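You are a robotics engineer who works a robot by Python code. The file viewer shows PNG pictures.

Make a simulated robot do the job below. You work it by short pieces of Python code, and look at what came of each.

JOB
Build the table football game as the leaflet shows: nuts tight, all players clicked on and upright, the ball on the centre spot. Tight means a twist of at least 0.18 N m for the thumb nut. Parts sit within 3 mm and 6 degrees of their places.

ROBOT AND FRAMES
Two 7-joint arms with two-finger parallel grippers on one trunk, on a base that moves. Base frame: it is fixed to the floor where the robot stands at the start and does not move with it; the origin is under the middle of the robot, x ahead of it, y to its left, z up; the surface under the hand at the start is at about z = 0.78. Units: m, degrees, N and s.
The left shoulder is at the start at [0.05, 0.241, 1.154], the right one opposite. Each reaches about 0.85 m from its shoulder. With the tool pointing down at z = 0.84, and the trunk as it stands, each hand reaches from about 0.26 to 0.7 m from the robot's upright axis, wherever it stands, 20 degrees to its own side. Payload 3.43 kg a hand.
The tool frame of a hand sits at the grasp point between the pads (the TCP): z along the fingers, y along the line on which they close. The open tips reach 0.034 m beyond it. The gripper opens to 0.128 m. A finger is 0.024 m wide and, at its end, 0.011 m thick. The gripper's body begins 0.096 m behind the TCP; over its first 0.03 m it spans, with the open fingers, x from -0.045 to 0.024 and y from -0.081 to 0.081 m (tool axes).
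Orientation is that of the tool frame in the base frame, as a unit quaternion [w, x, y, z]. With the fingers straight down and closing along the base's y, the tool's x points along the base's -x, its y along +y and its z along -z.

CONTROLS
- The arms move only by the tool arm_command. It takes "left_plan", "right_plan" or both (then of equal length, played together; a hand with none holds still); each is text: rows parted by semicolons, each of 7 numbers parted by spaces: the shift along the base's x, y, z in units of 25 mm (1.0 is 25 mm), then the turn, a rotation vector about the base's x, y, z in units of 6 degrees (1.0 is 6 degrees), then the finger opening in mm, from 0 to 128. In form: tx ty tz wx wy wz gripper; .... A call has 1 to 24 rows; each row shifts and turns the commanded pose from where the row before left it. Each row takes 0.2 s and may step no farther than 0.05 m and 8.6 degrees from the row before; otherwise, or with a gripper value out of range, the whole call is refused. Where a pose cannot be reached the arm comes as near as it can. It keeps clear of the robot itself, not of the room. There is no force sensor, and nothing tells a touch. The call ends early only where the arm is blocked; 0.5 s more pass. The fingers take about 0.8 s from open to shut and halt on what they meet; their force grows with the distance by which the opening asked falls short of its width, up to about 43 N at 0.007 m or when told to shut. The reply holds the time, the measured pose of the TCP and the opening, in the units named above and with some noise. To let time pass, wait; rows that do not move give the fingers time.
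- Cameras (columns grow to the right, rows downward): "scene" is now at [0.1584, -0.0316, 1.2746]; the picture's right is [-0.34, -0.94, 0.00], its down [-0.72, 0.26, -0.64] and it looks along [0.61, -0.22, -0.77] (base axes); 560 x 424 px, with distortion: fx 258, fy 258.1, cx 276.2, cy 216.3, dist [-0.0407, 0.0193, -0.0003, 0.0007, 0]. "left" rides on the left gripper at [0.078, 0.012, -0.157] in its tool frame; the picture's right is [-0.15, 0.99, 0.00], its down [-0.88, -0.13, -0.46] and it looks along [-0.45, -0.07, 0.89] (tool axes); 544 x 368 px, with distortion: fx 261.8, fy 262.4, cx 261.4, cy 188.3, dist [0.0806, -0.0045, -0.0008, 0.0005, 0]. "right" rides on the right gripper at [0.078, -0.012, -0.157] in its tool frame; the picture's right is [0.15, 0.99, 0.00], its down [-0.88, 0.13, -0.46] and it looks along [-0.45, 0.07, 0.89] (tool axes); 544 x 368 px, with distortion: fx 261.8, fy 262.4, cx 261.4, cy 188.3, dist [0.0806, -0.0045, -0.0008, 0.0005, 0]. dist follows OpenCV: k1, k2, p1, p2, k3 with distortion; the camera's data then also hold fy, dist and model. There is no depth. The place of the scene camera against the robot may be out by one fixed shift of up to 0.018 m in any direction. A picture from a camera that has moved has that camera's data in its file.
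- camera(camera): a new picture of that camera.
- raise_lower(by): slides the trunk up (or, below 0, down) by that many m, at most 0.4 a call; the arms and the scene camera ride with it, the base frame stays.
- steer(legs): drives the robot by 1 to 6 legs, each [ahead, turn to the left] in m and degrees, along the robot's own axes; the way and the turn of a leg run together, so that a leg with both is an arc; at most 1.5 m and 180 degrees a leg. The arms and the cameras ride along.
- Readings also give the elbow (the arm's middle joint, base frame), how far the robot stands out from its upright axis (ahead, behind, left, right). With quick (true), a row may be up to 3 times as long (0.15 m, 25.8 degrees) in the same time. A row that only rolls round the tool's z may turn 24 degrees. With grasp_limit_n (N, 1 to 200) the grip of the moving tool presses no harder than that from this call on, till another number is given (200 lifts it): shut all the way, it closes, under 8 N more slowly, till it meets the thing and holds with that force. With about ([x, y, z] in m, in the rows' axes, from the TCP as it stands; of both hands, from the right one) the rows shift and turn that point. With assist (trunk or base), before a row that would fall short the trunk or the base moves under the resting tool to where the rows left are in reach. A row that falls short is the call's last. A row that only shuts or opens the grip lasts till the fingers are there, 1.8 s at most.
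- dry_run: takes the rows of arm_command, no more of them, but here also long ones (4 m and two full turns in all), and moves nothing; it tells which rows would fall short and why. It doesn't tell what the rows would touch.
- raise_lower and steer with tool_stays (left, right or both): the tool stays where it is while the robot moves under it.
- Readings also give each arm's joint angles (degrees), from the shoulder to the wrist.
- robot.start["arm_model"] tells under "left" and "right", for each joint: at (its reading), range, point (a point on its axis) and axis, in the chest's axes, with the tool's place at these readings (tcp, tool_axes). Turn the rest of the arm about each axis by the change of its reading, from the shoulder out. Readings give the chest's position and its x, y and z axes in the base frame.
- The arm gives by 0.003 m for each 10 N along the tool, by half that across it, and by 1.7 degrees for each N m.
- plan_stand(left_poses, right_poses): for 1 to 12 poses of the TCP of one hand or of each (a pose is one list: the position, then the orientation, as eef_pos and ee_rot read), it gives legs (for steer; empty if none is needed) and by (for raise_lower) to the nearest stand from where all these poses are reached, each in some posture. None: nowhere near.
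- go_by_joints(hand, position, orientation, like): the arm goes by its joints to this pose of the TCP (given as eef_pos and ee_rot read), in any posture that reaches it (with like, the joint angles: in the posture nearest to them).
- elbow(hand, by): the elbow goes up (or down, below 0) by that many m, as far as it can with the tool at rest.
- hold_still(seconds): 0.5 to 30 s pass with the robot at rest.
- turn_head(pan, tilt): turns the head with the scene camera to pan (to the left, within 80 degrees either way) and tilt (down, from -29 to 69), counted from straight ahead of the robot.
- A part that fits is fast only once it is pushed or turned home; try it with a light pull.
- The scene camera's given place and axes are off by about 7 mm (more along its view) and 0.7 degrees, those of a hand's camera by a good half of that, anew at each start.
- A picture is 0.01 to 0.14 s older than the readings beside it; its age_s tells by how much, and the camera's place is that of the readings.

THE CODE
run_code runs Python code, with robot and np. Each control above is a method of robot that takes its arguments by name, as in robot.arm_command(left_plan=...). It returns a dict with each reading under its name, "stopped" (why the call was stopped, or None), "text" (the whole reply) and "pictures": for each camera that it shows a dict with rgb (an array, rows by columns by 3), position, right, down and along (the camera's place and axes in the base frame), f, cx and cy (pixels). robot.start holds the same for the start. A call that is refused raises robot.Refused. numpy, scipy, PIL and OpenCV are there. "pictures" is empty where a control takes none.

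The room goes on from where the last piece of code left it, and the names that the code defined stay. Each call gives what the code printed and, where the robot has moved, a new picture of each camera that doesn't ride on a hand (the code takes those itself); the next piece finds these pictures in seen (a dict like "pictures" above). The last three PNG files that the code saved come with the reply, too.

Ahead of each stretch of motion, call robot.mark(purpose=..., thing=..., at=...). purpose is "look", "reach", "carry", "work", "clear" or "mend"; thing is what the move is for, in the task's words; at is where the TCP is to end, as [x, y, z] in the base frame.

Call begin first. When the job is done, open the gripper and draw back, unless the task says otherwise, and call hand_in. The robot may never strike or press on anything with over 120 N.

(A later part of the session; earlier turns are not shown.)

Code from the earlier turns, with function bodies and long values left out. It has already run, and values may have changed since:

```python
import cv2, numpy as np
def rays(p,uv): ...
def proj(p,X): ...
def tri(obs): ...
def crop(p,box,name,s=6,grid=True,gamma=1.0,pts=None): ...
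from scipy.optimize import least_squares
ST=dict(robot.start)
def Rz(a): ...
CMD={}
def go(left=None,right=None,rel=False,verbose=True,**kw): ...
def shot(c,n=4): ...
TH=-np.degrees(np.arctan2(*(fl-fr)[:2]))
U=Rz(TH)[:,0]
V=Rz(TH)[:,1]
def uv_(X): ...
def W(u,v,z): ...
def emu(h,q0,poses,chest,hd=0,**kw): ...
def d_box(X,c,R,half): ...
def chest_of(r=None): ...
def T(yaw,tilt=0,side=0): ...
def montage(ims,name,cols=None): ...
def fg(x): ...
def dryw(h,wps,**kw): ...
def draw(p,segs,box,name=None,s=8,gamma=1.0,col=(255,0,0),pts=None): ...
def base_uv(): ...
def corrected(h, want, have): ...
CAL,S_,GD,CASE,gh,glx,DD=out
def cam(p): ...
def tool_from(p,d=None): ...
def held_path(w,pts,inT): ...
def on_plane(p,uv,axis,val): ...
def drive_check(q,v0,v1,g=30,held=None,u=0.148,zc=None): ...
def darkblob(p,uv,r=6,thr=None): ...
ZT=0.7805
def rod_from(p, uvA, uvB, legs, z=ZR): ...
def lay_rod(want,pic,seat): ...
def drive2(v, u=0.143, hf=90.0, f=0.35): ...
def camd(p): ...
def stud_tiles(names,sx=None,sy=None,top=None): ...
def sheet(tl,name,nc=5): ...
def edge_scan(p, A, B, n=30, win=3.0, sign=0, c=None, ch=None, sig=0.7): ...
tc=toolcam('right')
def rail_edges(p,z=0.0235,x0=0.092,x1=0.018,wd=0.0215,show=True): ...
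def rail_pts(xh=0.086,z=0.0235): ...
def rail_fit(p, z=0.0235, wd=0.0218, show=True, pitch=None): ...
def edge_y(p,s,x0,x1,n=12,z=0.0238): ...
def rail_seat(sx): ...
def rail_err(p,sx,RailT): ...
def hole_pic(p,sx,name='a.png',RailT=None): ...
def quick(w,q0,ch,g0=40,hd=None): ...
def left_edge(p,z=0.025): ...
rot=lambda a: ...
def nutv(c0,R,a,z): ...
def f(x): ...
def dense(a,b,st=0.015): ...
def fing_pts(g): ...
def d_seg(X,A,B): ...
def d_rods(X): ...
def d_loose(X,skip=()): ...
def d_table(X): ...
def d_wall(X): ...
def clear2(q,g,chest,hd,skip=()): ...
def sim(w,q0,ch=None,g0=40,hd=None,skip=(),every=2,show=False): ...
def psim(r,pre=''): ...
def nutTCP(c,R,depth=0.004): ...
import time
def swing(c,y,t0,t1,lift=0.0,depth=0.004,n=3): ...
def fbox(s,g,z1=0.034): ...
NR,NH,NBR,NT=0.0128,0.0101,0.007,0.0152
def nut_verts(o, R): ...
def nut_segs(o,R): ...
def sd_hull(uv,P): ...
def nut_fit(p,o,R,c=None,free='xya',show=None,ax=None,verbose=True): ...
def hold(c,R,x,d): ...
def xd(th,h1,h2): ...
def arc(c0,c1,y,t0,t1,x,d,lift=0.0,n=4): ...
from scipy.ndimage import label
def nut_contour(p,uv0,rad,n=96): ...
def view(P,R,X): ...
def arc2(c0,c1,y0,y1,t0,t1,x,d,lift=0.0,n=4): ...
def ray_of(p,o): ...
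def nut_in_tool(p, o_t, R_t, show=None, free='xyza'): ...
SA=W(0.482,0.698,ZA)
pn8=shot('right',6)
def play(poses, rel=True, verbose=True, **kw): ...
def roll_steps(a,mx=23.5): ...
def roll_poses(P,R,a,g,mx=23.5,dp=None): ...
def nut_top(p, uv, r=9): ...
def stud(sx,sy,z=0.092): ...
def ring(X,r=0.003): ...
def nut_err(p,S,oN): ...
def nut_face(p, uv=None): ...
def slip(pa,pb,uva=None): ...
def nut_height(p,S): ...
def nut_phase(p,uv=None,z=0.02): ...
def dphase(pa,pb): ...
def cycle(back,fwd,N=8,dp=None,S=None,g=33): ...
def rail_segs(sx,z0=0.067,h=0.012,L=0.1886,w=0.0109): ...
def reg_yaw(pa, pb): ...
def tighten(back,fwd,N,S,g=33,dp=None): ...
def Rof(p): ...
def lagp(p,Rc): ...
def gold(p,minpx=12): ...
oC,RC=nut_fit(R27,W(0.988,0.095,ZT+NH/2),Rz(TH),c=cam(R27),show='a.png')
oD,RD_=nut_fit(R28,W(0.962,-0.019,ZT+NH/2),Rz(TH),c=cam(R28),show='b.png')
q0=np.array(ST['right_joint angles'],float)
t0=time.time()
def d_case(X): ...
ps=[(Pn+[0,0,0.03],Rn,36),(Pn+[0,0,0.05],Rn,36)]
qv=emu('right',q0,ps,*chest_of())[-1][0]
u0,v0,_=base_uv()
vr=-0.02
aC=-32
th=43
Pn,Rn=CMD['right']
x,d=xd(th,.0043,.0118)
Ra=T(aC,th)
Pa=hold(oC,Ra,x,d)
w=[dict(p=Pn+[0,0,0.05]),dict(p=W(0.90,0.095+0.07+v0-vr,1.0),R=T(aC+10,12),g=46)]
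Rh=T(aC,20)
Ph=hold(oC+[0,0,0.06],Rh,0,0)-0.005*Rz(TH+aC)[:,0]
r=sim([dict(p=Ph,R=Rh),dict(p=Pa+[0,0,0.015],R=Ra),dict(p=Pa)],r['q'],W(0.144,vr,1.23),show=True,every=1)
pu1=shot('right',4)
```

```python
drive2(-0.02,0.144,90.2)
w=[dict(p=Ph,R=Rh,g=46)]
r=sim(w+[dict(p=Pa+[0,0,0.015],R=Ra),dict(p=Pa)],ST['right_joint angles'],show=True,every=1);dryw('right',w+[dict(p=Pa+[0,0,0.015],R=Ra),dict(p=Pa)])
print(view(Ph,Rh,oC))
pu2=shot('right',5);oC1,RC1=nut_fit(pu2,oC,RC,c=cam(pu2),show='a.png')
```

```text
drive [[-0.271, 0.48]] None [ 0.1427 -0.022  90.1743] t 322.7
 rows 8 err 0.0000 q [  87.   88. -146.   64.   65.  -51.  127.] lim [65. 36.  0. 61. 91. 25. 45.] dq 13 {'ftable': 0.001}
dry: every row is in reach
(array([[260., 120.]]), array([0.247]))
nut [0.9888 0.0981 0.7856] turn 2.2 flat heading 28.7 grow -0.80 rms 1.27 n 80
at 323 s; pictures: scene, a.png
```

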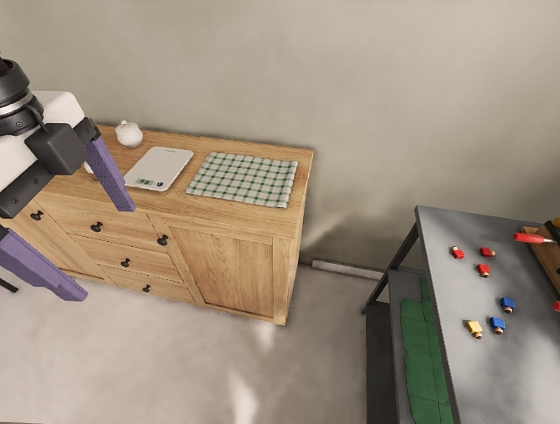

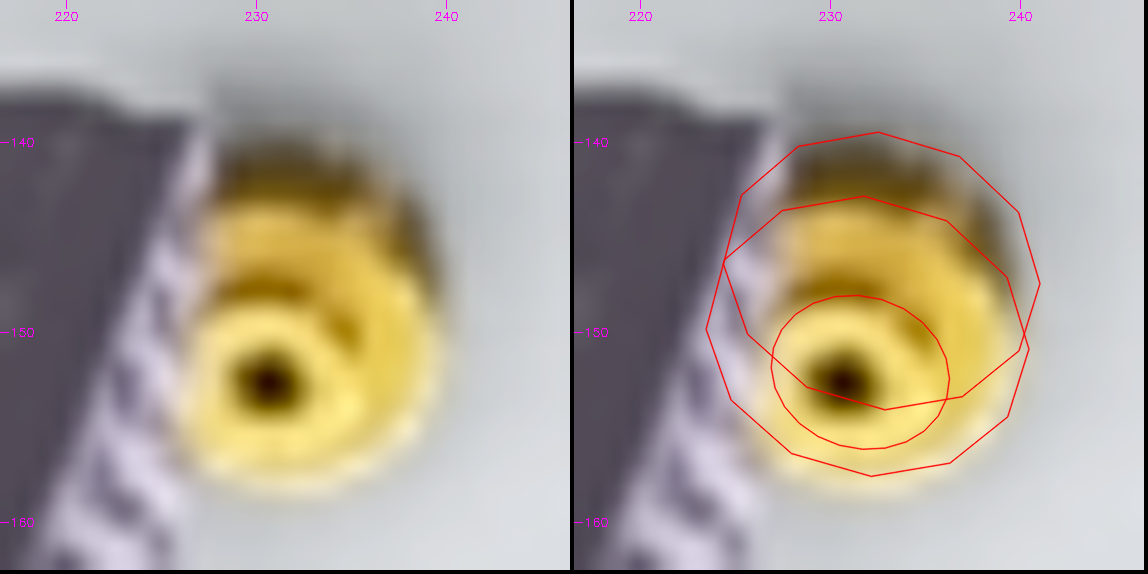

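```python
go(right=w)
pn1=shot('right',5);oA,RA_=nut_fit(pn1,oC,RC,c=cam(pn1),show='a.png')
print({k:round(float(v),3) for k,v in clear2(ST['right_joint angles'],46,*chest_of()).items()})
Pa=hold(oA,Ra,x,d);pe,Re=corrected('right',(Pa,Ra),tool_from(pn1))
w=[dict(p=pe+[0,0,0.012],R=Re,g=40)];r=sim(w+[dict(p=pe)],ST['right_joint angles'],show=True,every=1)
if r['c']['leaf']>0.045 and r['err']<0.002:
    go(right=w,rel=True)
    pn2=shot('right',5);o2,_=nut_fit(pn2,oA,RA_,c=cam(pn2),show='b.png');o2z,_=nut_fit(pn2,oA,RA_,c=cam(pn2),free='xyza')
    X,e=tri([ray_of(pn1,oA),ray_of(pn2,o2)]);print(uv_(X),e,uv_(tool_from(pn2)[0]-Pa)*1e3)
```

```text
right p [ 0.936  -0.2875  0.8791] grip 45.6 q [103.6, 106.0, -124.1, 59.7, 76.1, -66.7, 83.7] elbow [0.6176, -0.3035, 1.2011] chest 1.226 | err mm [-0.7464 -1.8086  1.6004] deg 0.21 rows 5 t 324.8
nut [0.9904 0.0974 0.7856] turn 1.4 flat heading 27.9 grow -0.28 rms 0.46 n 95
{'leaf': 0.085, 'fleaf': 0.244, 'table': 0.178, 'ftable': 0.061, 'case': 0.149, 'fcase': 0.176, 'wall': 0.125, 'rods': 0.208, 'frods': 0.24, 'loose': 0.287, 'floose': 0.36}
 rows 5 err 0.0000 q [  88.   88. -146.   64.   66.  -51.  125.] lim [68. 42.  1. 60. 91. 50. 47.] dq 12 {'ftable': 0.0}
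right p [ 0.937  -0.2823  0.8286] grip 39.7 q [93.2, 90.8, -147.2, 66.0, 62.1, -54.0, 124.4] elbow [0.6523, -0.2365, 1.2161] chest 1.232 | err mm [-1.5882 -2.1807  2.7506] deg 0.30 rows 4 t 326.6
nut [0.9917 0.0969 0.7855] turn 4.8 flat heading 2.7 grow -0.12 rms 0.42 n 91
nut [0.993  0.0962 0.7847] turn 4.9 flat heading 2.8 grow 0.00 rms 0.42 n 91
[0.9897 0.0979 0.7869] [0.00011545207952381207, 0.00011545207952410225] [-1.3285  0.5741 15.6086]
at 327 s; pictures: scene, a.png, b.png
```

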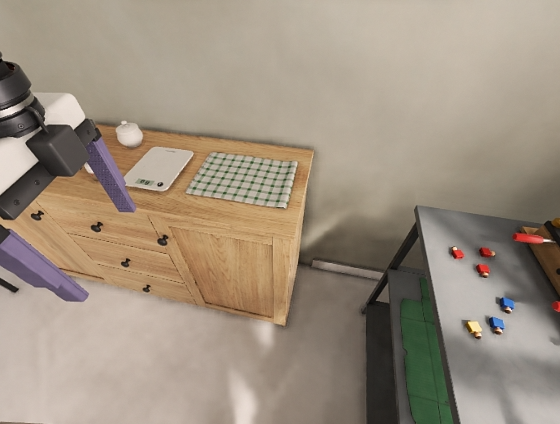

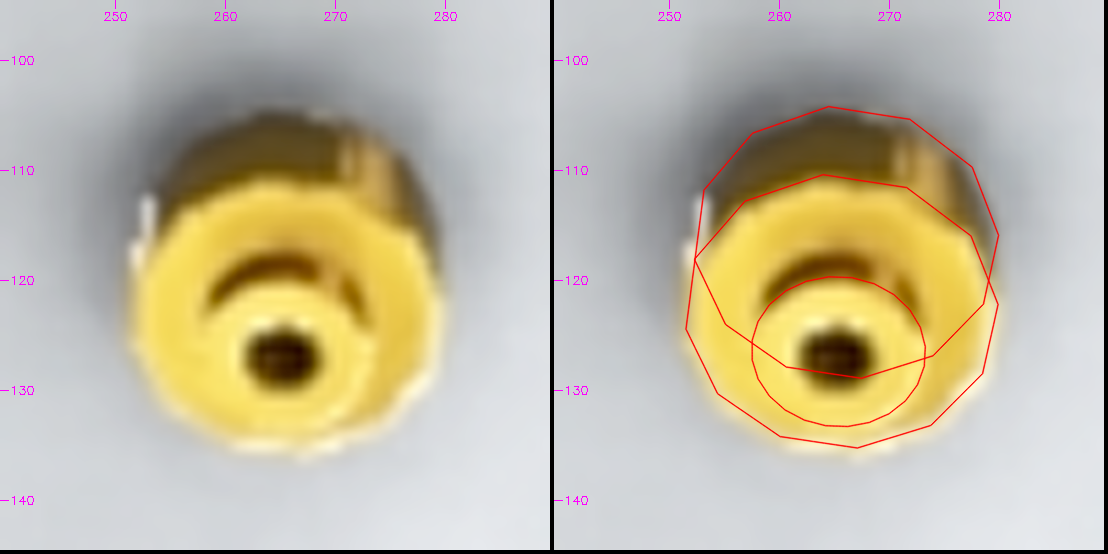

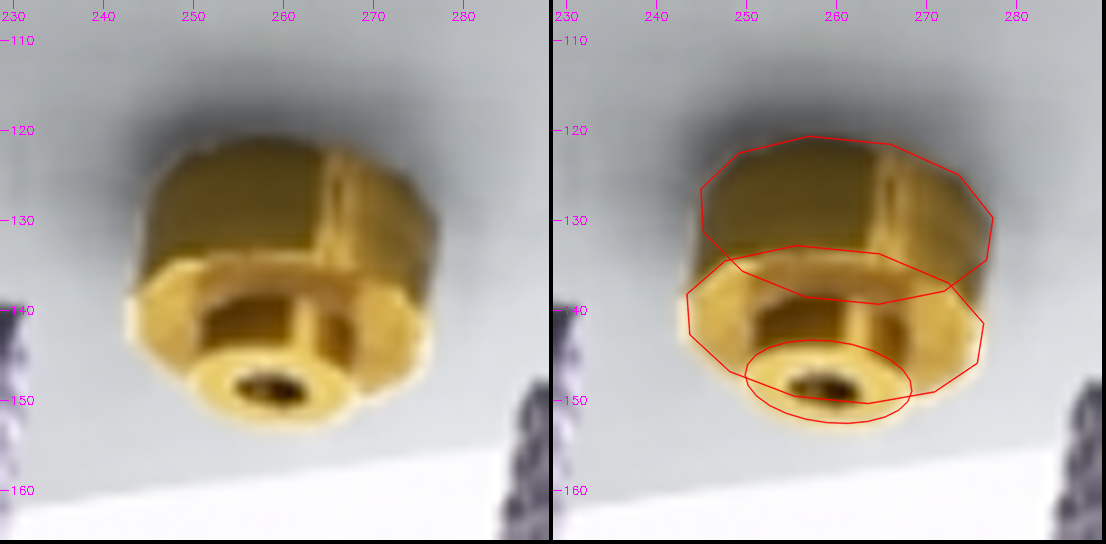

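```python
def hole_px(p,uv,r=6):
    g=p['rgb'].astype(float)[...,0];x,y=int(round(uv[0])),int(round(uv[1]));w=g[y-r:y+r+1,x-r:x+r+1];yy,xx=np.mgrid[-r:r+1,-r:r+1]
    j=np.unravel_index(np.argmin(w+(xx**2+yy**2>9)*999),w.shape);hi=np.percentile(w,75);m=np.clip((hi-w)/(hi-w[j])-0.35,0,0.3);L,k=label(m>0);m=m*(L==L[j])
    return np.array([x+(m*xx).sum()/m.sum(),y+(m*yy).sum()/m.sum()])
def nut_place(p1,o1,p2,o2,zt=ZT,sz=0.0012):
    # point on the last picture's ray, weighted between the first picture's ray and the table's height
    up=np.array([0,0,NT-NH/2]);c1,c2=cam(p1),cam(p2);h1,h2=hole_px(p1,proj(c1,(o1+up)[None])[0]),hole_px(p2,proj(c2,(o2+up)[None])[0]);d1,d2=rays(c1,h1[None])[0],rays(c2,h2[None])[0]
    def f(t): X=c2['position']+d2*t[0];r=X-c1['position'];return np.r_[(r-d1*(r@d1))/0.0009,(X[2]-zt-NT)/sz]
    t=least_squares(f,[0.2]).x[0];X=c2['position']+d2*t;print('holes',h1.round(1),h2.round(1),'tri',uv_(tri([(c1,h1),(c2,h2)])[0]-up),'used',uv_(X-up));return X-up
c0=nut_place(pn1,oA,pn2,o2)
Pa=hold(c0,Ra,x,d);pe,Re=corrected('right',(Pa,Ra),tool_from(pn2));pe[2]-=0.0004
r=sim([dict(p=pe,R=Re,g=34,n=3)],ST['right_joint angles'],show=True,every=1)
go(right=[dict(p=pe,R=Re,g=34,n=3)],rel=True)
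pn3=shot('right',5);oT=np.array([x,0,0.034-d]);RT=Ra.T@Rz(TH+aC)
def nut_ray(p,oT,RT,show='a.png'):
    up=RT[:,2]*(NT-NH/2);uv=proj(tc,(oT+up)[None])[0];h=hole_px(p,uv);d_=rays(tc,h[None])[0];t=(oT+up-tc['position'])@d_;o=tc['position']+t*d_-up
    print('hole px',h.round(1),'want',uv.round(1),'nut in tool',(o*1e3).round(2),'want',(oT*1e3).round(2),'up error %.2f'%((o-oT)@RT[:,2]*1e3))
    c=dict(tc);c['rgb']=p['rgb'];montage([crop(p,(225,120,295,190),None,8,gamma=0.7),draw(c,nut_segs(o,RT),(225,120,295,190),None,8,gamma=0.7)],show);return o
o3=nut_ray(pn3,oT,RT)
```

```text
holes [265.3 127.1] [259.  148.9] tri [0.9898 0.0978 0.7874] used [0.991  0.0973 0.7867]
 rows 5 err 0.0000 q [  84.   86. -147.   62.   69.  -48.  126.] lim [78. 57.  0. 60. 95. 62. 46.] dq 2 {'ftable': -0.003}
right p [ 0.939  -0.2828  0.8127] grip 34.6 q [85.8, 85.9, -147.8, 62.2, 68.4, -48.6, 125.8] elbow [0.6605, -0.2142, 1.2124] chest 1.232 | err mm [-1.0814 -1.3047  1.6789] deg 0.27 rows 5 t 328.4
hole px [255.4 165.8] want [256.7 165.3] nut in tool [ 4.43 -0.92 34.64] want [ 4.86  0.   34.78] up error 0.39
at 328 s; pictures: scene, a.png
```

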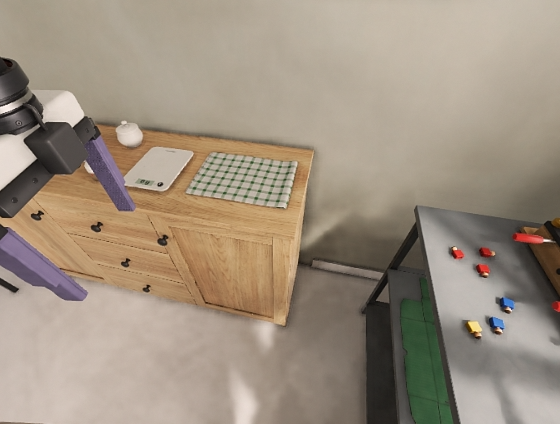

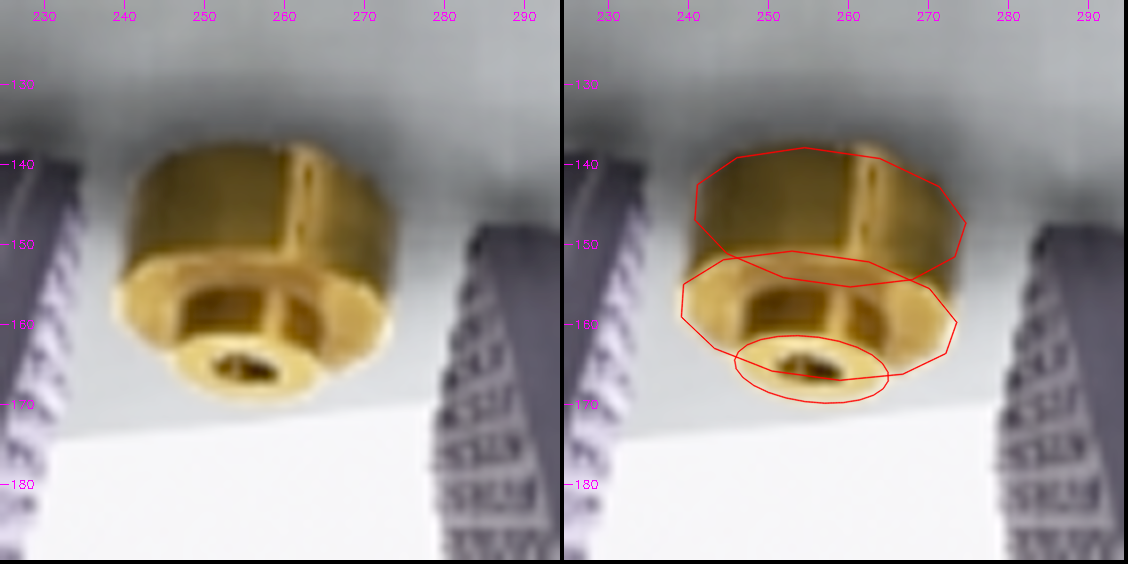

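```python
Pn,Rn=CMD['right'];fw=Rz(TH+aC)[:,0]
go(right=[dict(p=Pn+fw*0.0007-Rn[:,1]*0.0007,n=1,blend=0),dict(g=0,n=1,gnow=True)],rel=True,grasp_limit_n=20)
pn4=shot('right',5);o4=nut_ray(pn4,oT+[0.0004,0,-0.0005],RT)
xh,dh=o4[0],0.034-o4[2]
Pn,Rn=CMD['right'];u0,v0,_=base_uv()
wl=[dict(p=Pn+[0,0,0.03],v=0.02),dict(p=W(0.90,0.18,0.93),R=T(-15,25)),dict(p=W(0.80,0.27,1.04),R=T(10,5))]
r=sim(wl,ST['right_joint angles'],g0=25,show=True,every=1);drive_check(r['q'],v0,0.275,g=25)
def flip_plan(q,vr,SA,yS,th,xh,dh):
    ch=W(0.143,vr,1.23);c1=SA+[0,0,0.01235];Rs=T(yS,th-90)
    r1=sim([dict(p=hold(c1+[0,0,0.10]+0.03*U-0.03*V,T(yS,-25),xh,dh),R=T(yS,-25)),dict(p=hold(c1+[0,0,0.04],Rs,xh,dh),R=Rs),dict(p=hold(c1,Rs,xh,dh))],q,ch,g0=25,show=True,every=1)
    r2=sim(arc2(c1,c1,yS,yS,th-90,45,-.0015,.002,0.003),r1['q'],ch,g0=40,show=True,every=1);return r2
for vr,yS in((0.27,28),(0.28,30)): flip_plan(r['q'],vr,W(0.48,0.693,0.779),yS,th,xh,dh)
```

```text
right p [ 0.9392 -0.2835  0.8127] grip 24.7 q [85.8, 86.1, -147.7, 62.3, 68.2, -48.6, 125.8] elbow [0.6607, -0.2156, 1.2142] chest 1.232 | err mm [-0.7091 -1.0296  1.6783] deg 0.27 rows 2 t 329.6
hole px [257.2 165.5] want [256.8 165.1] nut in tool [ 5.01  0.31 34.16] want [ 5.26  0.   34.28] up error 0.26
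 rows 10 err 0.0000 q [ 110.  103.  -97.   89.   81. -100.   66.] lim [60. 36.  1. 53. 83. 15. 48.] dq 10 {'ftable': 0.01}
   drive {'leaf': 0.106, 'table': 0.353, 'case': 0.261, 'wall': 0.296, 'fleaf': 0.16, 'ftable': 0.225}
 rows 12 err 0.0000 q [  67.   41. -110.   30.  146.  -93.   38.] lim [61. 46. 34. 28. 18. 15. 98.] dq 16 {'ftable': -0.001, 'case': 0.022, 'rods': 0.024, 'frods': 0.06, 'floose': 0.038}
 rows 13 err 0.0000 q [  89.   26. -142.  109.   49.  -85.  165.] lim [70. 49.  5. 32. 21. 30.  7.] dq 16 {'ftable': -0.0, 'case': 0.034, 'rods': 0.025, 'floose': 0.026}
 rows 12 err 0.0000 q [  68.   43. -111.   34.  145.  -92.   38.] lim [61. 45. 33. 32. 19. 15. 98.] dq 16 {'ftable': -0.001, 'case': 0.025, 'rods': 0.028, 'frods': 0.059, 'floose': 0.038}
 rows 13 err 0.0000 q [  87.   28. -141.  112.   46.  -87.  165.] lim [70. 51.  6. 29. 22. 28.  7.] dq 15 {'ftable': -0.0, 'case': 0.036, 'rods': 0.029, 'floose': 0.026}
at 330 s; pictures: scene, a.png
```

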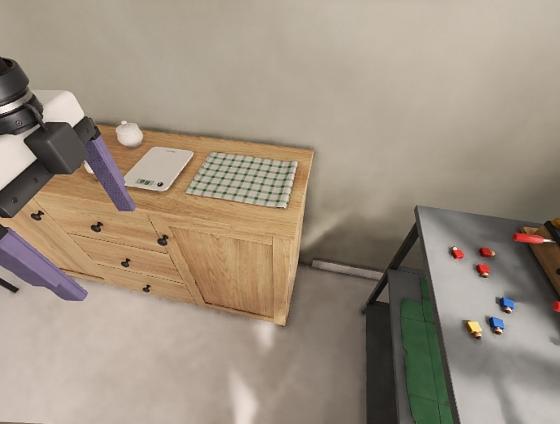

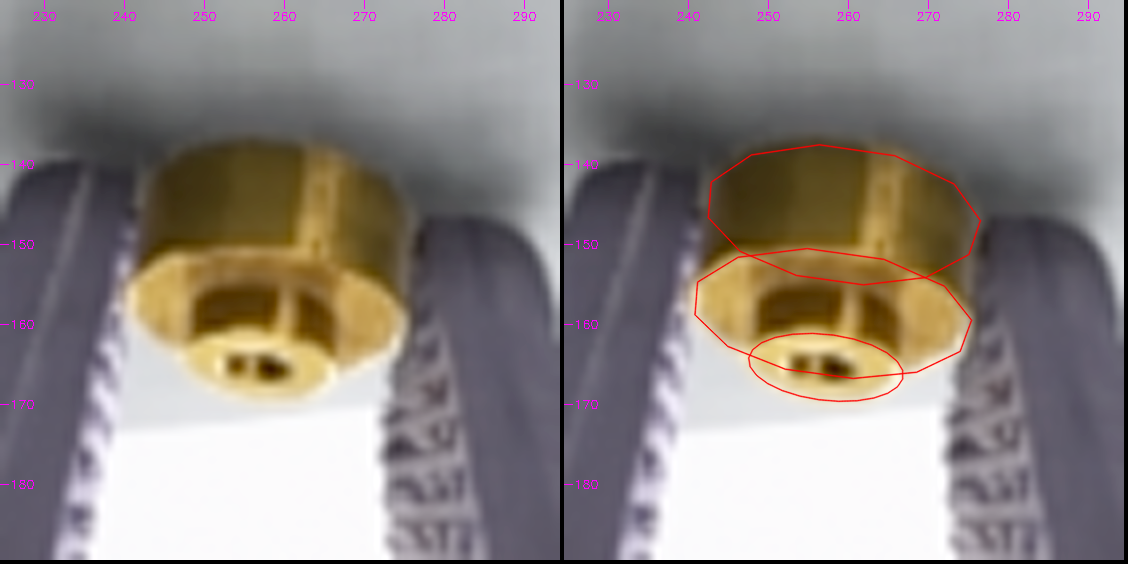

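```python
robot.mark(purpose='carry',thing='thumb nut',at=[float(v) for v in SA+[0,0,0.035]])
go(right=wl,rel=True)
p=shot('right',4);o5=nut_ray(p,o4,RT)
if ST['right_grip_width']>0.023:
    drive2(0.275,0.143,90.1)
    def flip_plan(q,SA,yS,th,xh,dh):
        c1=SA+[0,0,0.01235];Rs=T(yS,th-90)
        w=[dict(p=hold(c1+[0,0,0.11]+0.04*U-0.03*V,T(yS,-25),xh,dh),R=T(yS,-25)),dict(p=hold(c1+[0,0,0.04],Rs,xh,dh),R=Rs),dict(p=hold(c1+[0,0,0.008],Rs,xh,dh),v=0.025)]
        r1=sim(w+[dict(p=hold(c1,Rs,xh,dh))],q,g0=25,show=True,every=1)
        r2=sim(arc2(c1,c1,yS,yS,th-90,45,-.0015,.002,0.003),r1['q'],g0=40,show=True,every=1);return w
    for S_,yS in((W(0.472,0.695,0.779),32),(W(0.472,0.69,0.779),36)): w=flip_plan(ST['right_joint angles'],S_,yS,th,xh,dh);dryw('right',w)
```

```text
right p [ 0.8422 -0.0653  1.0419] grip 24.7 q [96.3, 102.4, -86.7, 88.7, 83.8, -97.5, 65.6] elbow [0.6301, -0.2859, 1.2279] chest 1.232 | err mm [ 0.3397 -0.7143  1.9   ] deg 0.14 rows 10 t 332.1
hole px [256.6 165.2] want [257.2 165.5] nut in tool [ 5.19 -0.11 34.25] want [ 5.01  0.31 34.16] up error -0.19
drive [[0.296, -0.069]] None [ 0.1419  0.2753 90.1743] t 334.4
 rows 13 err 0.0000 q [ 64.  40. -99.  29. 135. -96.  38.] lim [ 74.  46.  47.  27.  29.  18. 100.] dq 15 {'ftable': -0.001, 'case': 0.037, 'rods': 0.035, 'floose': 0.041}
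 rows 13 err 0.0000 q [  77.   35. -128.  112.   37.  -95.  155.] lim [84. 58. 19. 30. 31. 20. 17.] dq 16 {'ftable': -0.0, 'case': 0.045, 'rods': 0.035, 'floose': 0.03}
dry: every row is in reach
 rows 13 err 0.0000 q [ 64.  38. -99.  26. 133. -98.  35.] lim [ 74.  46.  47.  24.  31.  17. 101.] dq 16 {'ftable': -0.001, 'case': 0.044, 'rods': 0.039, 'floose': 0.037}
 rows 13 err 0.0000 q [  75.   38. -127.  115.   31.  -95.  152.] lim [85. 61. 20. 27. 33. 20. 20.] dq 17 {'ftable': -0.0, 'case': 0.05, 'rods': 0.04, 'floose': 0.024}
dry: every row is in reach
at 334 s; pictures: scene, a.png
```

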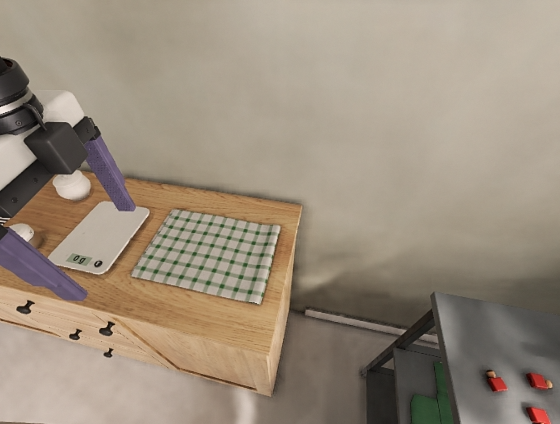

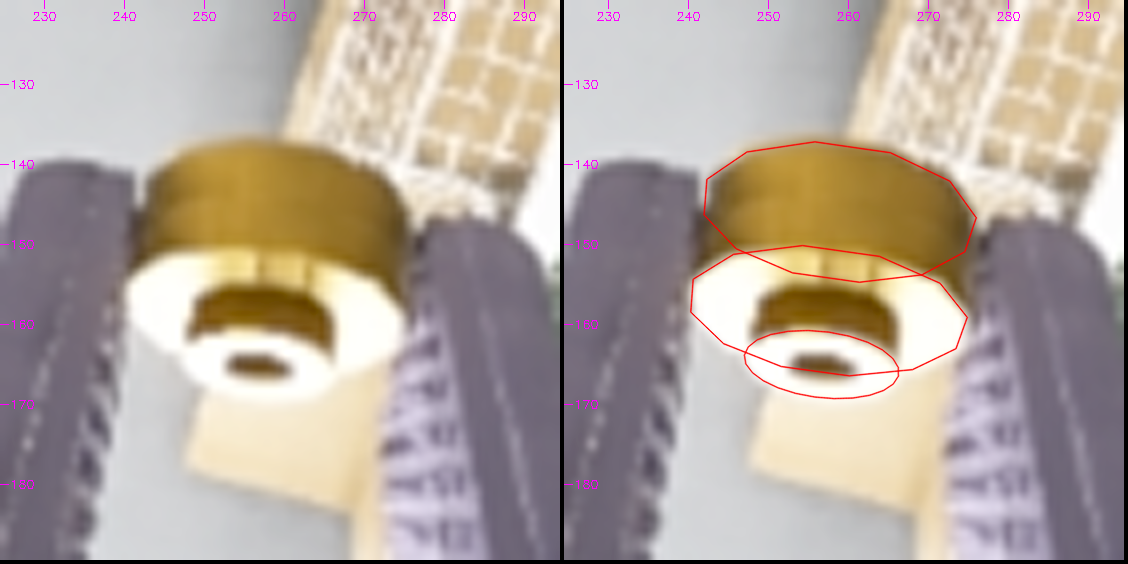

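```python
import inspect
import linecache
ks=[k for k in linecache.cache.keys() if not k.startswith('/')]
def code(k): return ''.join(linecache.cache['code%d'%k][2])
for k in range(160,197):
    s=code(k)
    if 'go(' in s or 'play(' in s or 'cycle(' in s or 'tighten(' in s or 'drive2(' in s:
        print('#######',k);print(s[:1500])
```

```text
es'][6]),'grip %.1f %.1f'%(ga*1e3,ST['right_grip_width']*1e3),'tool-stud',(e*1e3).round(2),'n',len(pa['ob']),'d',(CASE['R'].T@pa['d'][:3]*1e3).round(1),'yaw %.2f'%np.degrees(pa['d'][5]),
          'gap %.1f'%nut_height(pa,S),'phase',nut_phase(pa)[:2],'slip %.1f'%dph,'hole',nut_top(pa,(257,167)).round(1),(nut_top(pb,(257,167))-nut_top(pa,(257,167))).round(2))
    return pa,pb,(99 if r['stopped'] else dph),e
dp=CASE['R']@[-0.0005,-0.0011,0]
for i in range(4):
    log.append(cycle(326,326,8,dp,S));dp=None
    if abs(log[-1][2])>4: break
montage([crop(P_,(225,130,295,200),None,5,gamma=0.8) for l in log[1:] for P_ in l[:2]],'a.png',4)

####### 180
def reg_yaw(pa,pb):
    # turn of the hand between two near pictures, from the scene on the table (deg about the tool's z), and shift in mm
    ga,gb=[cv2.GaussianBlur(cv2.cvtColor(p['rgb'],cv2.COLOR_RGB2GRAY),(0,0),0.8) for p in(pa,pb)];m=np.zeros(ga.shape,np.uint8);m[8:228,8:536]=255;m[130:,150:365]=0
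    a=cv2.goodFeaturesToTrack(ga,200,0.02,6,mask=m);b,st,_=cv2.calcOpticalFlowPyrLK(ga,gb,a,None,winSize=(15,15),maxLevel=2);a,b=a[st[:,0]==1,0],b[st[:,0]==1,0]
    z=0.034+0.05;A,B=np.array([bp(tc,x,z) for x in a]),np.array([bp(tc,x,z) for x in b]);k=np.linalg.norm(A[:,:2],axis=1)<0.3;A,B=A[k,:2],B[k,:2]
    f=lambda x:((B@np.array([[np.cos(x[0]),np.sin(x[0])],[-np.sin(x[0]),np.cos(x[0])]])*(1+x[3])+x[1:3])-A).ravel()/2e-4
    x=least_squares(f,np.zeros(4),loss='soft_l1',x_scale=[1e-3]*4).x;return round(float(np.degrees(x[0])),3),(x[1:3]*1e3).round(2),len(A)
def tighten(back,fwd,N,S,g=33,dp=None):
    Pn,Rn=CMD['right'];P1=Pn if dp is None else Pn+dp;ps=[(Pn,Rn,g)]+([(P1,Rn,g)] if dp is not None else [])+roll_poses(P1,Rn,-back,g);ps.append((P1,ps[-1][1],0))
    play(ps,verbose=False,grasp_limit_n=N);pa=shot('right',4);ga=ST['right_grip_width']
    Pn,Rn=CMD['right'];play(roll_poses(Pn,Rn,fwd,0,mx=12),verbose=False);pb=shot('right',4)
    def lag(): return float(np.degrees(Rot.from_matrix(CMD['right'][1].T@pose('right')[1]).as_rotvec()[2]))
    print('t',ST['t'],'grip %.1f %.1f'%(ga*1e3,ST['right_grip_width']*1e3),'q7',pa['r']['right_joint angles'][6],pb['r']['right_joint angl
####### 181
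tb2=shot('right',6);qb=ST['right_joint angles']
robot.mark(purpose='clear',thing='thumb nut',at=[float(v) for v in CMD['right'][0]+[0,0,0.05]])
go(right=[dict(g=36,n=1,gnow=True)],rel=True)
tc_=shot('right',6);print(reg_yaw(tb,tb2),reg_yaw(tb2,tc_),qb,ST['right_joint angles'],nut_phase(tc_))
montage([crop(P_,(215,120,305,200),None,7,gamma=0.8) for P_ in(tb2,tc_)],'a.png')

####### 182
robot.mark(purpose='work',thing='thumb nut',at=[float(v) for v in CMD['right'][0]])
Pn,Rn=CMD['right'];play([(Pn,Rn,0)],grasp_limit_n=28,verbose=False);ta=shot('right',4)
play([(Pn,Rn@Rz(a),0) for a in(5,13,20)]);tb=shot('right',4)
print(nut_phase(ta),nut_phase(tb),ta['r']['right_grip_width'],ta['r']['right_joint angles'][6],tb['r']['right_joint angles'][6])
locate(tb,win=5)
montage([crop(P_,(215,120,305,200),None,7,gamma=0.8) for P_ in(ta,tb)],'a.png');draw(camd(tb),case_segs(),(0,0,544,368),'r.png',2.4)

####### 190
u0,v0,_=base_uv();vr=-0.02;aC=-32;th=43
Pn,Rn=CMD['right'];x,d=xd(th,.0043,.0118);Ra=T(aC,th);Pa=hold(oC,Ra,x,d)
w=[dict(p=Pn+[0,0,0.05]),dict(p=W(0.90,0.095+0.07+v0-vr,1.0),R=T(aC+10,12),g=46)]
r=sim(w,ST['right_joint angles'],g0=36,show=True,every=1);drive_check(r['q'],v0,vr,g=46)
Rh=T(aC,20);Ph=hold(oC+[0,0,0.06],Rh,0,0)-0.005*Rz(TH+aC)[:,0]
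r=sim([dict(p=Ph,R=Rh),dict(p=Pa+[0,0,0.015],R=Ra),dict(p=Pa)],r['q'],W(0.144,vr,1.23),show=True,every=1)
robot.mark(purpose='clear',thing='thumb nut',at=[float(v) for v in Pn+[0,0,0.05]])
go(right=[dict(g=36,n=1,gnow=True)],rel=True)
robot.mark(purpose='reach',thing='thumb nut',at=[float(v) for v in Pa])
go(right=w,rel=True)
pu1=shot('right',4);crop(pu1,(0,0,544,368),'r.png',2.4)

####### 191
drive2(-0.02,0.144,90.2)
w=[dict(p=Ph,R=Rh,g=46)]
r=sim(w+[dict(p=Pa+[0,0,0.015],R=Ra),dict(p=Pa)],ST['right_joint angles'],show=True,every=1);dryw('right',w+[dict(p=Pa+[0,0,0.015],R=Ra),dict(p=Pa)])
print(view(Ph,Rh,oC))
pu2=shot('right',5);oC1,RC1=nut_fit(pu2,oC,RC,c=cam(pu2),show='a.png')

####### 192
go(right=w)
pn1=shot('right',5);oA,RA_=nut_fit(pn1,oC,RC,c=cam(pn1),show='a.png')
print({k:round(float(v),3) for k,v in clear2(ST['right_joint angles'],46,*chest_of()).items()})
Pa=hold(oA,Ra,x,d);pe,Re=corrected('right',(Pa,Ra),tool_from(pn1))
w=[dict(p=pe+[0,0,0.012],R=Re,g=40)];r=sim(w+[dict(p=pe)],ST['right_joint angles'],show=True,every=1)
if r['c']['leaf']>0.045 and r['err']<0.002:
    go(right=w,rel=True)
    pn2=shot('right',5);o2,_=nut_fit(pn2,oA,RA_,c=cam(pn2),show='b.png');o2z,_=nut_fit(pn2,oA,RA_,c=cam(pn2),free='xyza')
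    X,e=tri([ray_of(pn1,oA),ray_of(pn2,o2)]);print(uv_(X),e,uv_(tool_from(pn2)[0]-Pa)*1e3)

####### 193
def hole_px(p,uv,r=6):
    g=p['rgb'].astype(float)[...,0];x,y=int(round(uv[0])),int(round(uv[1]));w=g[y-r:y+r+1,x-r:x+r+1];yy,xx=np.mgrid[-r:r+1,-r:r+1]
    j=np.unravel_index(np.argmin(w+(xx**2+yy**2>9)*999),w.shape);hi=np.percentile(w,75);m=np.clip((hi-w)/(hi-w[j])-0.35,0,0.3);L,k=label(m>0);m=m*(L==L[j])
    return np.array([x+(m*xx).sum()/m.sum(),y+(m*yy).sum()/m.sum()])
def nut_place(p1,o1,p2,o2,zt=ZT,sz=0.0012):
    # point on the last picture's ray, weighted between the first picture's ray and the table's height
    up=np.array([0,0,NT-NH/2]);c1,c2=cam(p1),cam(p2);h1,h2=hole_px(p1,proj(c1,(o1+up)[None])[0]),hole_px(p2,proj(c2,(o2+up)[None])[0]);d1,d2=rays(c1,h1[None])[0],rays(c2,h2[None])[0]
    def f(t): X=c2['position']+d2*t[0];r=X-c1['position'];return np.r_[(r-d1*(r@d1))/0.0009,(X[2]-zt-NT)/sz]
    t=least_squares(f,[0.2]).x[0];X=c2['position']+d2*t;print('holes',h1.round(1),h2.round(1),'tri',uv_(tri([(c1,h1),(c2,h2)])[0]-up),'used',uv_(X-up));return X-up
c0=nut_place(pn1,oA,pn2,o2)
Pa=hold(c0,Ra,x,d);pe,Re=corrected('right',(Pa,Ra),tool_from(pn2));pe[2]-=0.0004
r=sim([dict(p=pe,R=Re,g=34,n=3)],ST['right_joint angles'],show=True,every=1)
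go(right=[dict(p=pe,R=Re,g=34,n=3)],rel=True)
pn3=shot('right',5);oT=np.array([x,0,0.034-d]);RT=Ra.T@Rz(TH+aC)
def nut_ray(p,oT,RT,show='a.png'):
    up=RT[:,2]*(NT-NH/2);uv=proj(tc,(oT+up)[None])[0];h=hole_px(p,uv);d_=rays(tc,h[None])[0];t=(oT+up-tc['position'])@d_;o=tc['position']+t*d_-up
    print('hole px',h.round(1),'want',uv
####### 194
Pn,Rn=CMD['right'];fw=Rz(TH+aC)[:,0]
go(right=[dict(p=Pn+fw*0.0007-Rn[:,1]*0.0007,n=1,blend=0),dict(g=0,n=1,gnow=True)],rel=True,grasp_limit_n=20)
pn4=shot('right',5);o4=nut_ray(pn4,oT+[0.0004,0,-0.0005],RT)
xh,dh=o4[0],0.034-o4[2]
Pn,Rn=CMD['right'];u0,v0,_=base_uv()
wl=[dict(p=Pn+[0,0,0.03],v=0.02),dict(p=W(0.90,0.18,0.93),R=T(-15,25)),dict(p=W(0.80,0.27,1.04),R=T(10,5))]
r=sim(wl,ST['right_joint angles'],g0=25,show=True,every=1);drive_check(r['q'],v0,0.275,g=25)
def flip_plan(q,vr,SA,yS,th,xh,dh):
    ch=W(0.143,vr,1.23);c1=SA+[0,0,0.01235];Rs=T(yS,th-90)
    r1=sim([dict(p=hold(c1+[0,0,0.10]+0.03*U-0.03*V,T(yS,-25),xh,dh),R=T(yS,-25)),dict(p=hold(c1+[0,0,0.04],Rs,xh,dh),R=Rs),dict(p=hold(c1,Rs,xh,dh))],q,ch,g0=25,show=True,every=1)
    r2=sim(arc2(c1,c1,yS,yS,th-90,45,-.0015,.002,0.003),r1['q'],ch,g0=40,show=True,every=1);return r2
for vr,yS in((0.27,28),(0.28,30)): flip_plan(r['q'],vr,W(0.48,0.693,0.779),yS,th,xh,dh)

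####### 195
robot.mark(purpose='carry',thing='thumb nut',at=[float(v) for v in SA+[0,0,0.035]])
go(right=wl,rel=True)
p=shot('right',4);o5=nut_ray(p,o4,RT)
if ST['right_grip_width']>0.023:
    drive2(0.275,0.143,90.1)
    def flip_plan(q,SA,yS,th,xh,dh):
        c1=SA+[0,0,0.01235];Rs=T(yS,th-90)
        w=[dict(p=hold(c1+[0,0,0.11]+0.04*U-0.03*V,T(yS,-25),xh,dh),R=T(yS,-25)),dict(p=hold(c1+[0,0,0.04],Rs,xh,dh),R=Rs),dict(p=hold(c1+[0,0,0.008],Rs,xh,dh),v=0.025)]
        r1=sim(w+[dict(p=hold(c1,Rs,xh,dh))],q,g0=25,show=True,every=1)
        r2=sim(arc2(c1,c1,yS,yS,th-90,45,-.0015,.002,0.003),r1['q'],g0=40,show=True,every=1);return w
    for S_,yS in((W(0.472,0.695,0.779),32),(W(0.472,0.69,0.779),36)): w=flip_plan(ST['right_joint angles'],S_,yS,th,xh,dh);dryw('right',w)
at 334 s; pictures: none, as the robot has not moved
```

```python
SA=W(0.472,0.695,0.779); yS=32
w=flip_plan(ST['right_joint angles'],SA,yS,th,xh,dh)
print(th,xh,dh)
go(right=w)
pf1=shot('right',5);o6=nut_ray(pf1,o4,RT)
tp,tR=tool_from(pf1);print('nut centre',uv_(tp+tR@o6))
crop(pf1,(0,0,544,368),'r.png',2.4)
```

```text
rows 13 err 0.0000 q [ 64.  40. -99.  29. 135. -96.  38.] lim [ 74.  46.  47.  27.  29.  18. 100.] dq 15 {'ftable': -0.001, 'case': 0.037, 'rods': 0.035, 'floose': 0.041}
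 rows 13 err 0.0000 q [  77.   35. -128.  112.   37.  -95.  155.] lim [84. 58. 19. 30. 31. 20. 17.] dq 16 {'ftable': -0.0, 'case': 0.045, 'rods': 0.035, 'floose': 0.03}
43 0.005008732036251194 -0.00016245049277538448
right p [0.735  0.4586 0.8218] grip 24.7 q [63.5, 42.6, -94.3, 33.8, 131.2, -96.0, 41.1] elbow [0.7452, 0.2723, 1.1233] chest 1.232 | err mm [ 0.6193 -0.7002  2.8144] deg 0.16 rows 13 t 338.2
hole px [256.9 165.5] want [257.2 165.5] nut in tool [ 5.    0.09 34.17] want [ 5.01  0.31 34.16] up error 0.00
nut centre [0.4709 0.6937 0.8015]
at 338 s; pictures: scene, a.png, r.png
```

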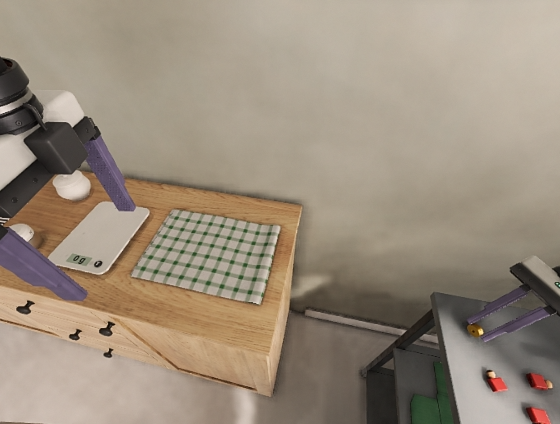

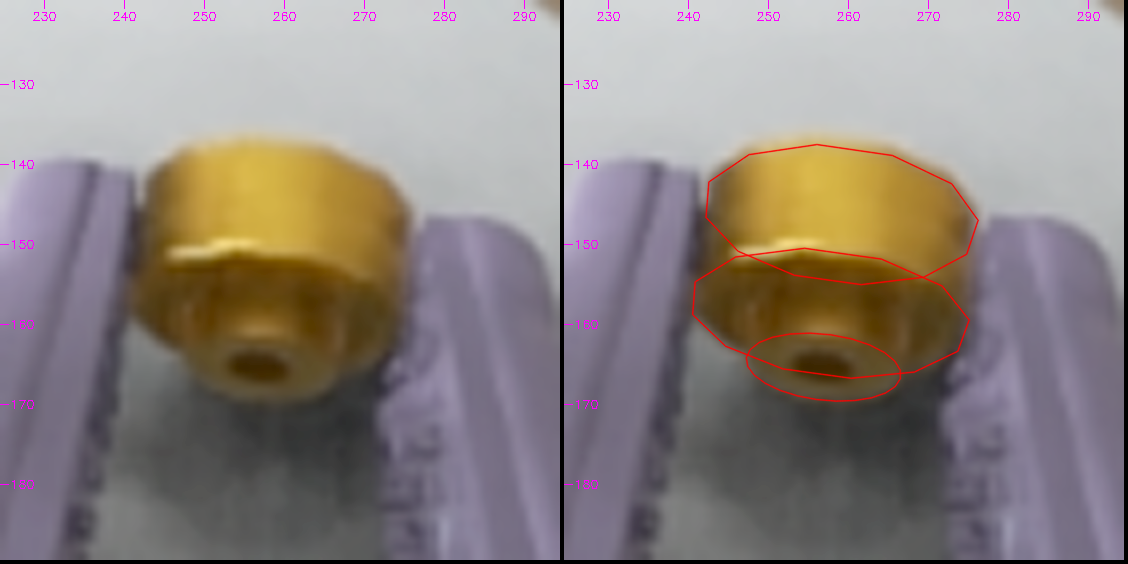

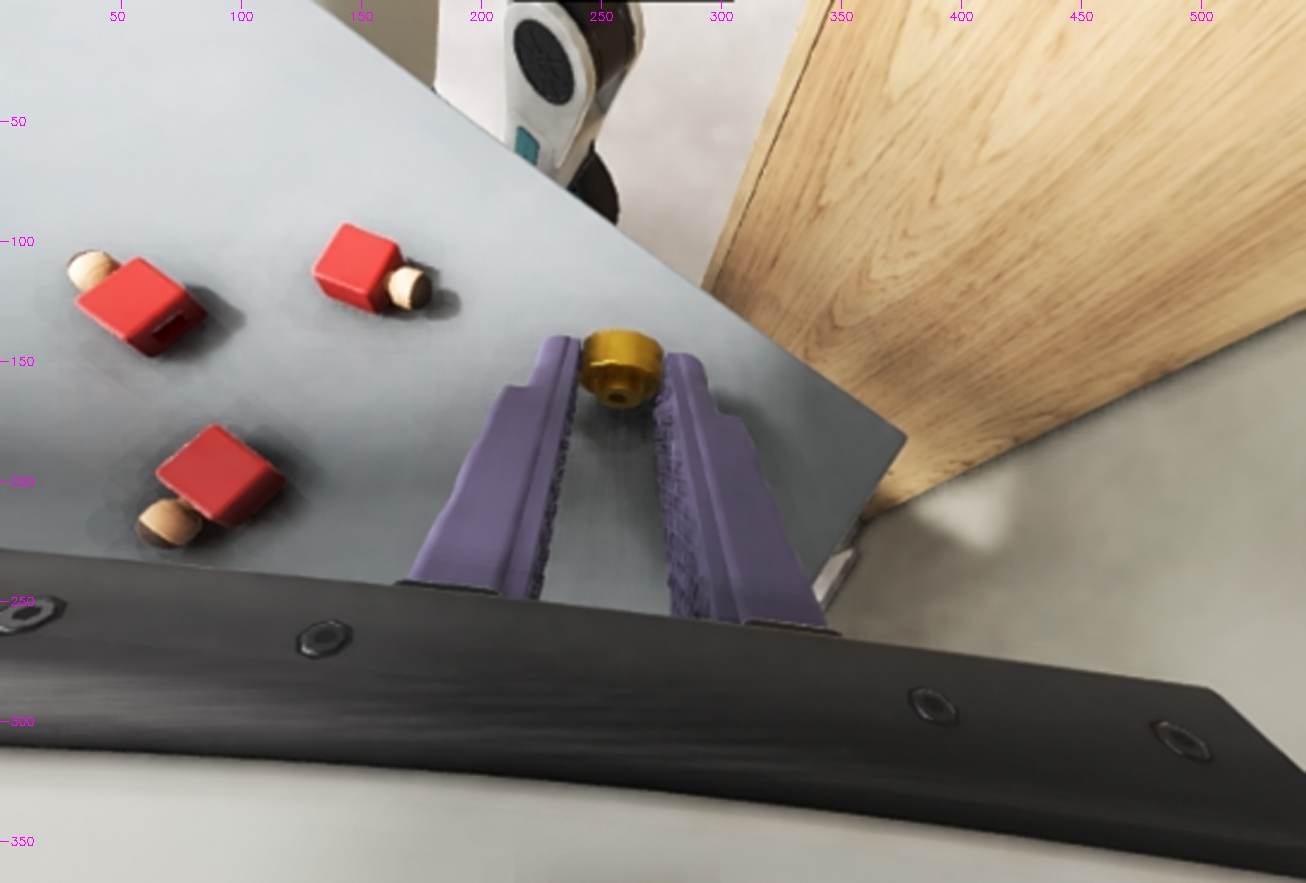

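```python
robot.mark(purpose='work',thing='thumb nut (turn it flat face up)',at=[float(v) for v in CMD['right'][0]-[0,0,0.0107]])
Pn,Rn=CMD['right'];zc=(tp+tR@o6)[2]
go(right=[dict(p=Pn+[0,0,0.79075-zc],n=3,blend=0)],rel=True)
pf2=shot('right',4);tp,tR=tool_from(pf2);o7=nut_ray(pf2,o4,RT,show='b.png');print('nut centre',uv_(tp+tR@o7))
```

```text
right p [0.7335 0.4569 0.8121] grip 24.7 q [62.3, 40.6, -93.9, 30.2, 131.1, -96.4, 39.4] elbow [0.7386, 0.2753, 1.1177] chest 1.232 | err mm [-0.8807 -2.4002  3.8659] deg 0.10 rows 3 t 339.1
hole px [256.8 168.8] want [257.2 165.5] nut in tool [ 2.85  0.37 33.25] want [ 5.01  0.31 34.16] up error 2.14
nut centre [0.4717 0.6954 0.7895]
at 339 s; pictures: scene, b.png
```

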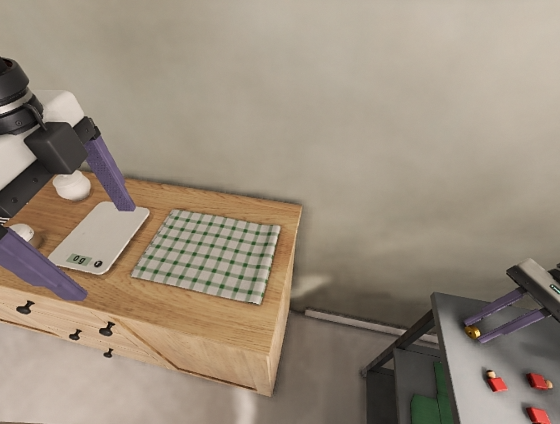

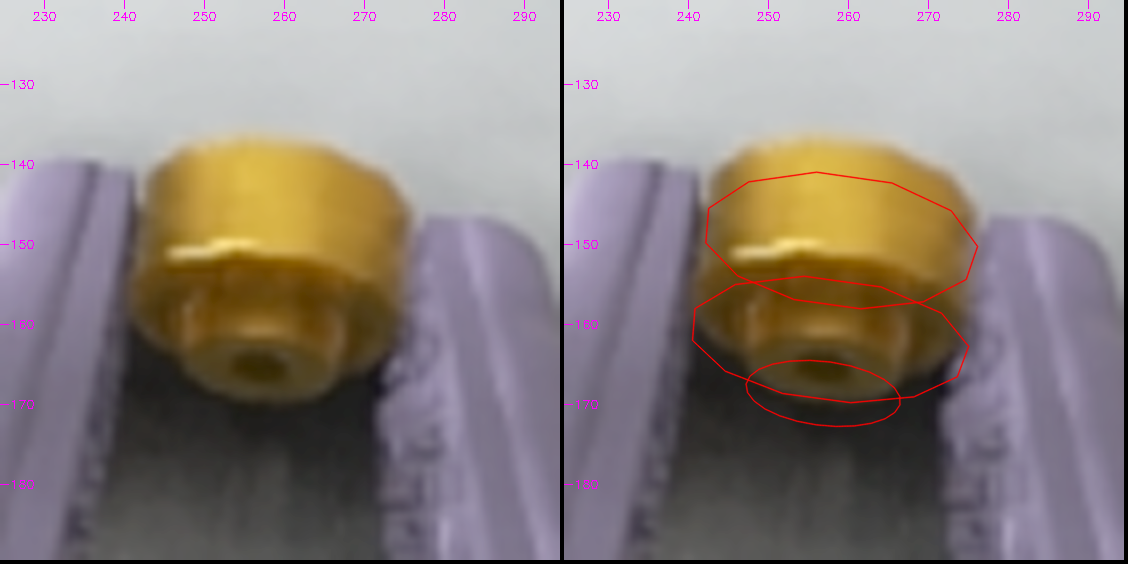

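```python
print(uv_(tp+tR@o6))
go(right=[dict(g=36,n=1,gnow=True)],rel=True)
pf3=shot('right',5);tp,tR=tool_from(pf3);Pn,Rn=CMD['right']
print(uv_(tp+tR@o6),uv_(Pn-tp)*1e3)
montage([crop(P_,(215,115,305,190),None,6,gamma=0.7) for P_ in(pf1,pf2,pf3)],'a.png')
```

```text
[0.47   0.694  0.7904]
right p [0.7337 0.4595 0.8123] grip 35.3 q [62.3, 40.4, -93.9, 29.9, 131.1, -96.5, 39.2] elbow [0.7345, 0.2819, 1.1167] chest 1.232 | err mm [-0.6807  0.1998  4.0659] deg 0.36 rows 1 t 339.8
[0.4694 0.6955 0.7927] [ 2.4913 -0.3858 -4.037 ]
at 340 s; pictures: scene, a.png
```

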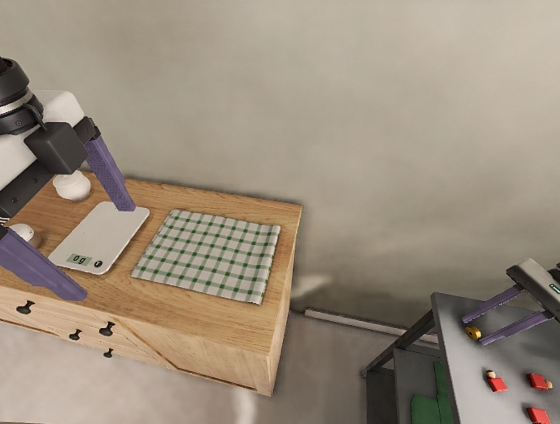

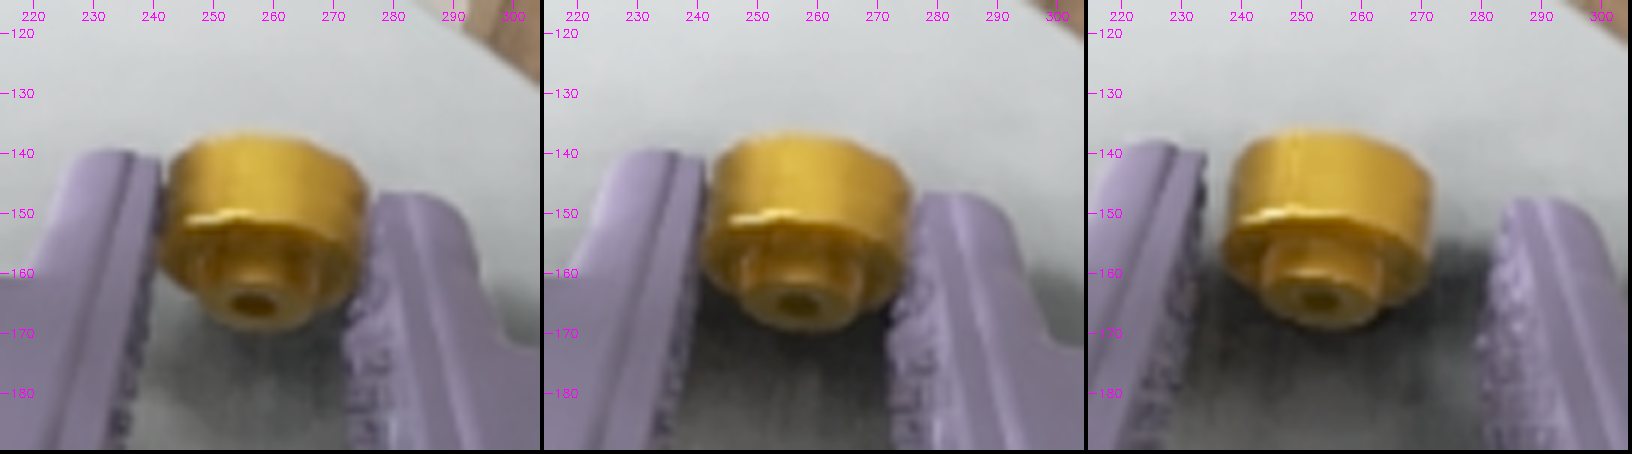

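```python
for P_ in (pf1,pf2,pf3): print(uv_(tool_from(P_)[0]),uv_(np.array(P_['r']['right_eef_pos'])))
p=shot('right',6);print(uv_(tool_from(p)[0]),uv_(np.array(p['r']['right_eef_pos'])),ST['t'])
```

```text
[0.495  0.7086 0.8212] [0.4969 0.7096 0.8218]
[0.4942 0.7089 0.81  ] [0.4962 0.7075 0.8121]
[0.4936 0.7104 0.8123] [0.4954 0.71   0.8123]
[0.4936 0.7104 0.8123] [0.4954 0.71   0.8123] 339.8
at 340 s; pictures: none, as the robot has not moved
```

```python
tp,tR=tool_from(pf3);Pn,Rn=CMD['right']
h=hole_px(pf3,(253,165),r=4);print(h)
c1m=tp+tR@[xh,-0.0028,0.034-dh];c1m[2]=0.779+0.01235
off=Pn-tp;off[2]=max(off[2],-0.003);print(uv_(off)*1e3)
x2,d2=-0.0015,0.002
w=[dict(p=Pn+[0,0,0.003]+tR[:,1]*-0.0025,g=42,n=1)]+arc2(c1m+off+[0,0,0.002],c1m+off+[0,0,0.004],yS,yS,th-90,45,x2,d2,0.003)
r=sim(w,ST['right_joint angles'],g0=36,show=True,every=1)
go(right=w,rel=True)
pf4=shot('right',6)
Rrim=np.array([Rz(TH+yS)[:,1],[0,0,1.],Rz(TH+yS)[:,0]]).T
o8,_=nut_fit(pf4,c1m,Rrim,show='a.png');tp8,tR8=tool_from(pf4);print('in tool',(tR8.T@(o8-tp8)*1e3).round(2),(tR8.T@(c1m-tp8)*1e3).round(2))
X,e=tri([ray_of(pf3,c1m),ray_of(pf4,o8)]);print(uv_(X),e,(tR8.T@(X-tp8)*1e3).round(2))
o8b,_=nut_fit(pn8,np.array(tool_from(pn8)[0]+tool_from(pn8)[1]@[-0.001,0,0.033]),Rrim,verbose=False);print('first nut px',proj(cam(pn8),o8b),'now',proj(cam(pf4),o8))
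```

```text
[252.598  166.4321]
[ 2.4913 -0.3858 -3.    ]
 rows 14 err 0.0000 q [  73.   38. -122.  112.   33.  -98.  151.] lim [89. 61. 25. 29. 33. 17. 21.] dq 16 {'ftable': -0.001, 'case': 0.037, 'rods': 0.033, 'floose': 0.027}
right p [0.682  0.4484 0.8165] grip 42.4 q [73.7, 38.1, -122.9, 113.3, 33.6, -97.7, 152.1] elbow [0.7396, 0.3044, 1.1507] chest 1.232 | err mm [-1.3267 -0.1071  2.5832] deg 0.29 rows 14 t 343.0
nut [0.475  0.6946 0.7914] turn 11.6 flat heading 2.0 grow 0.25 rms 0.36 n 75
in tool [-0.9   0.95 38.07] [ 2.13  1.79 35.03]
[0.4719 0.6931 0.7929] [0.0004785799373090364, 0.00047857993730915203] [ 0.42  1.27 34.51]
first nut px [256.2076 160.6657] now [258.3757 158.7008]
at 343 s; pictures: scene, a.png
```

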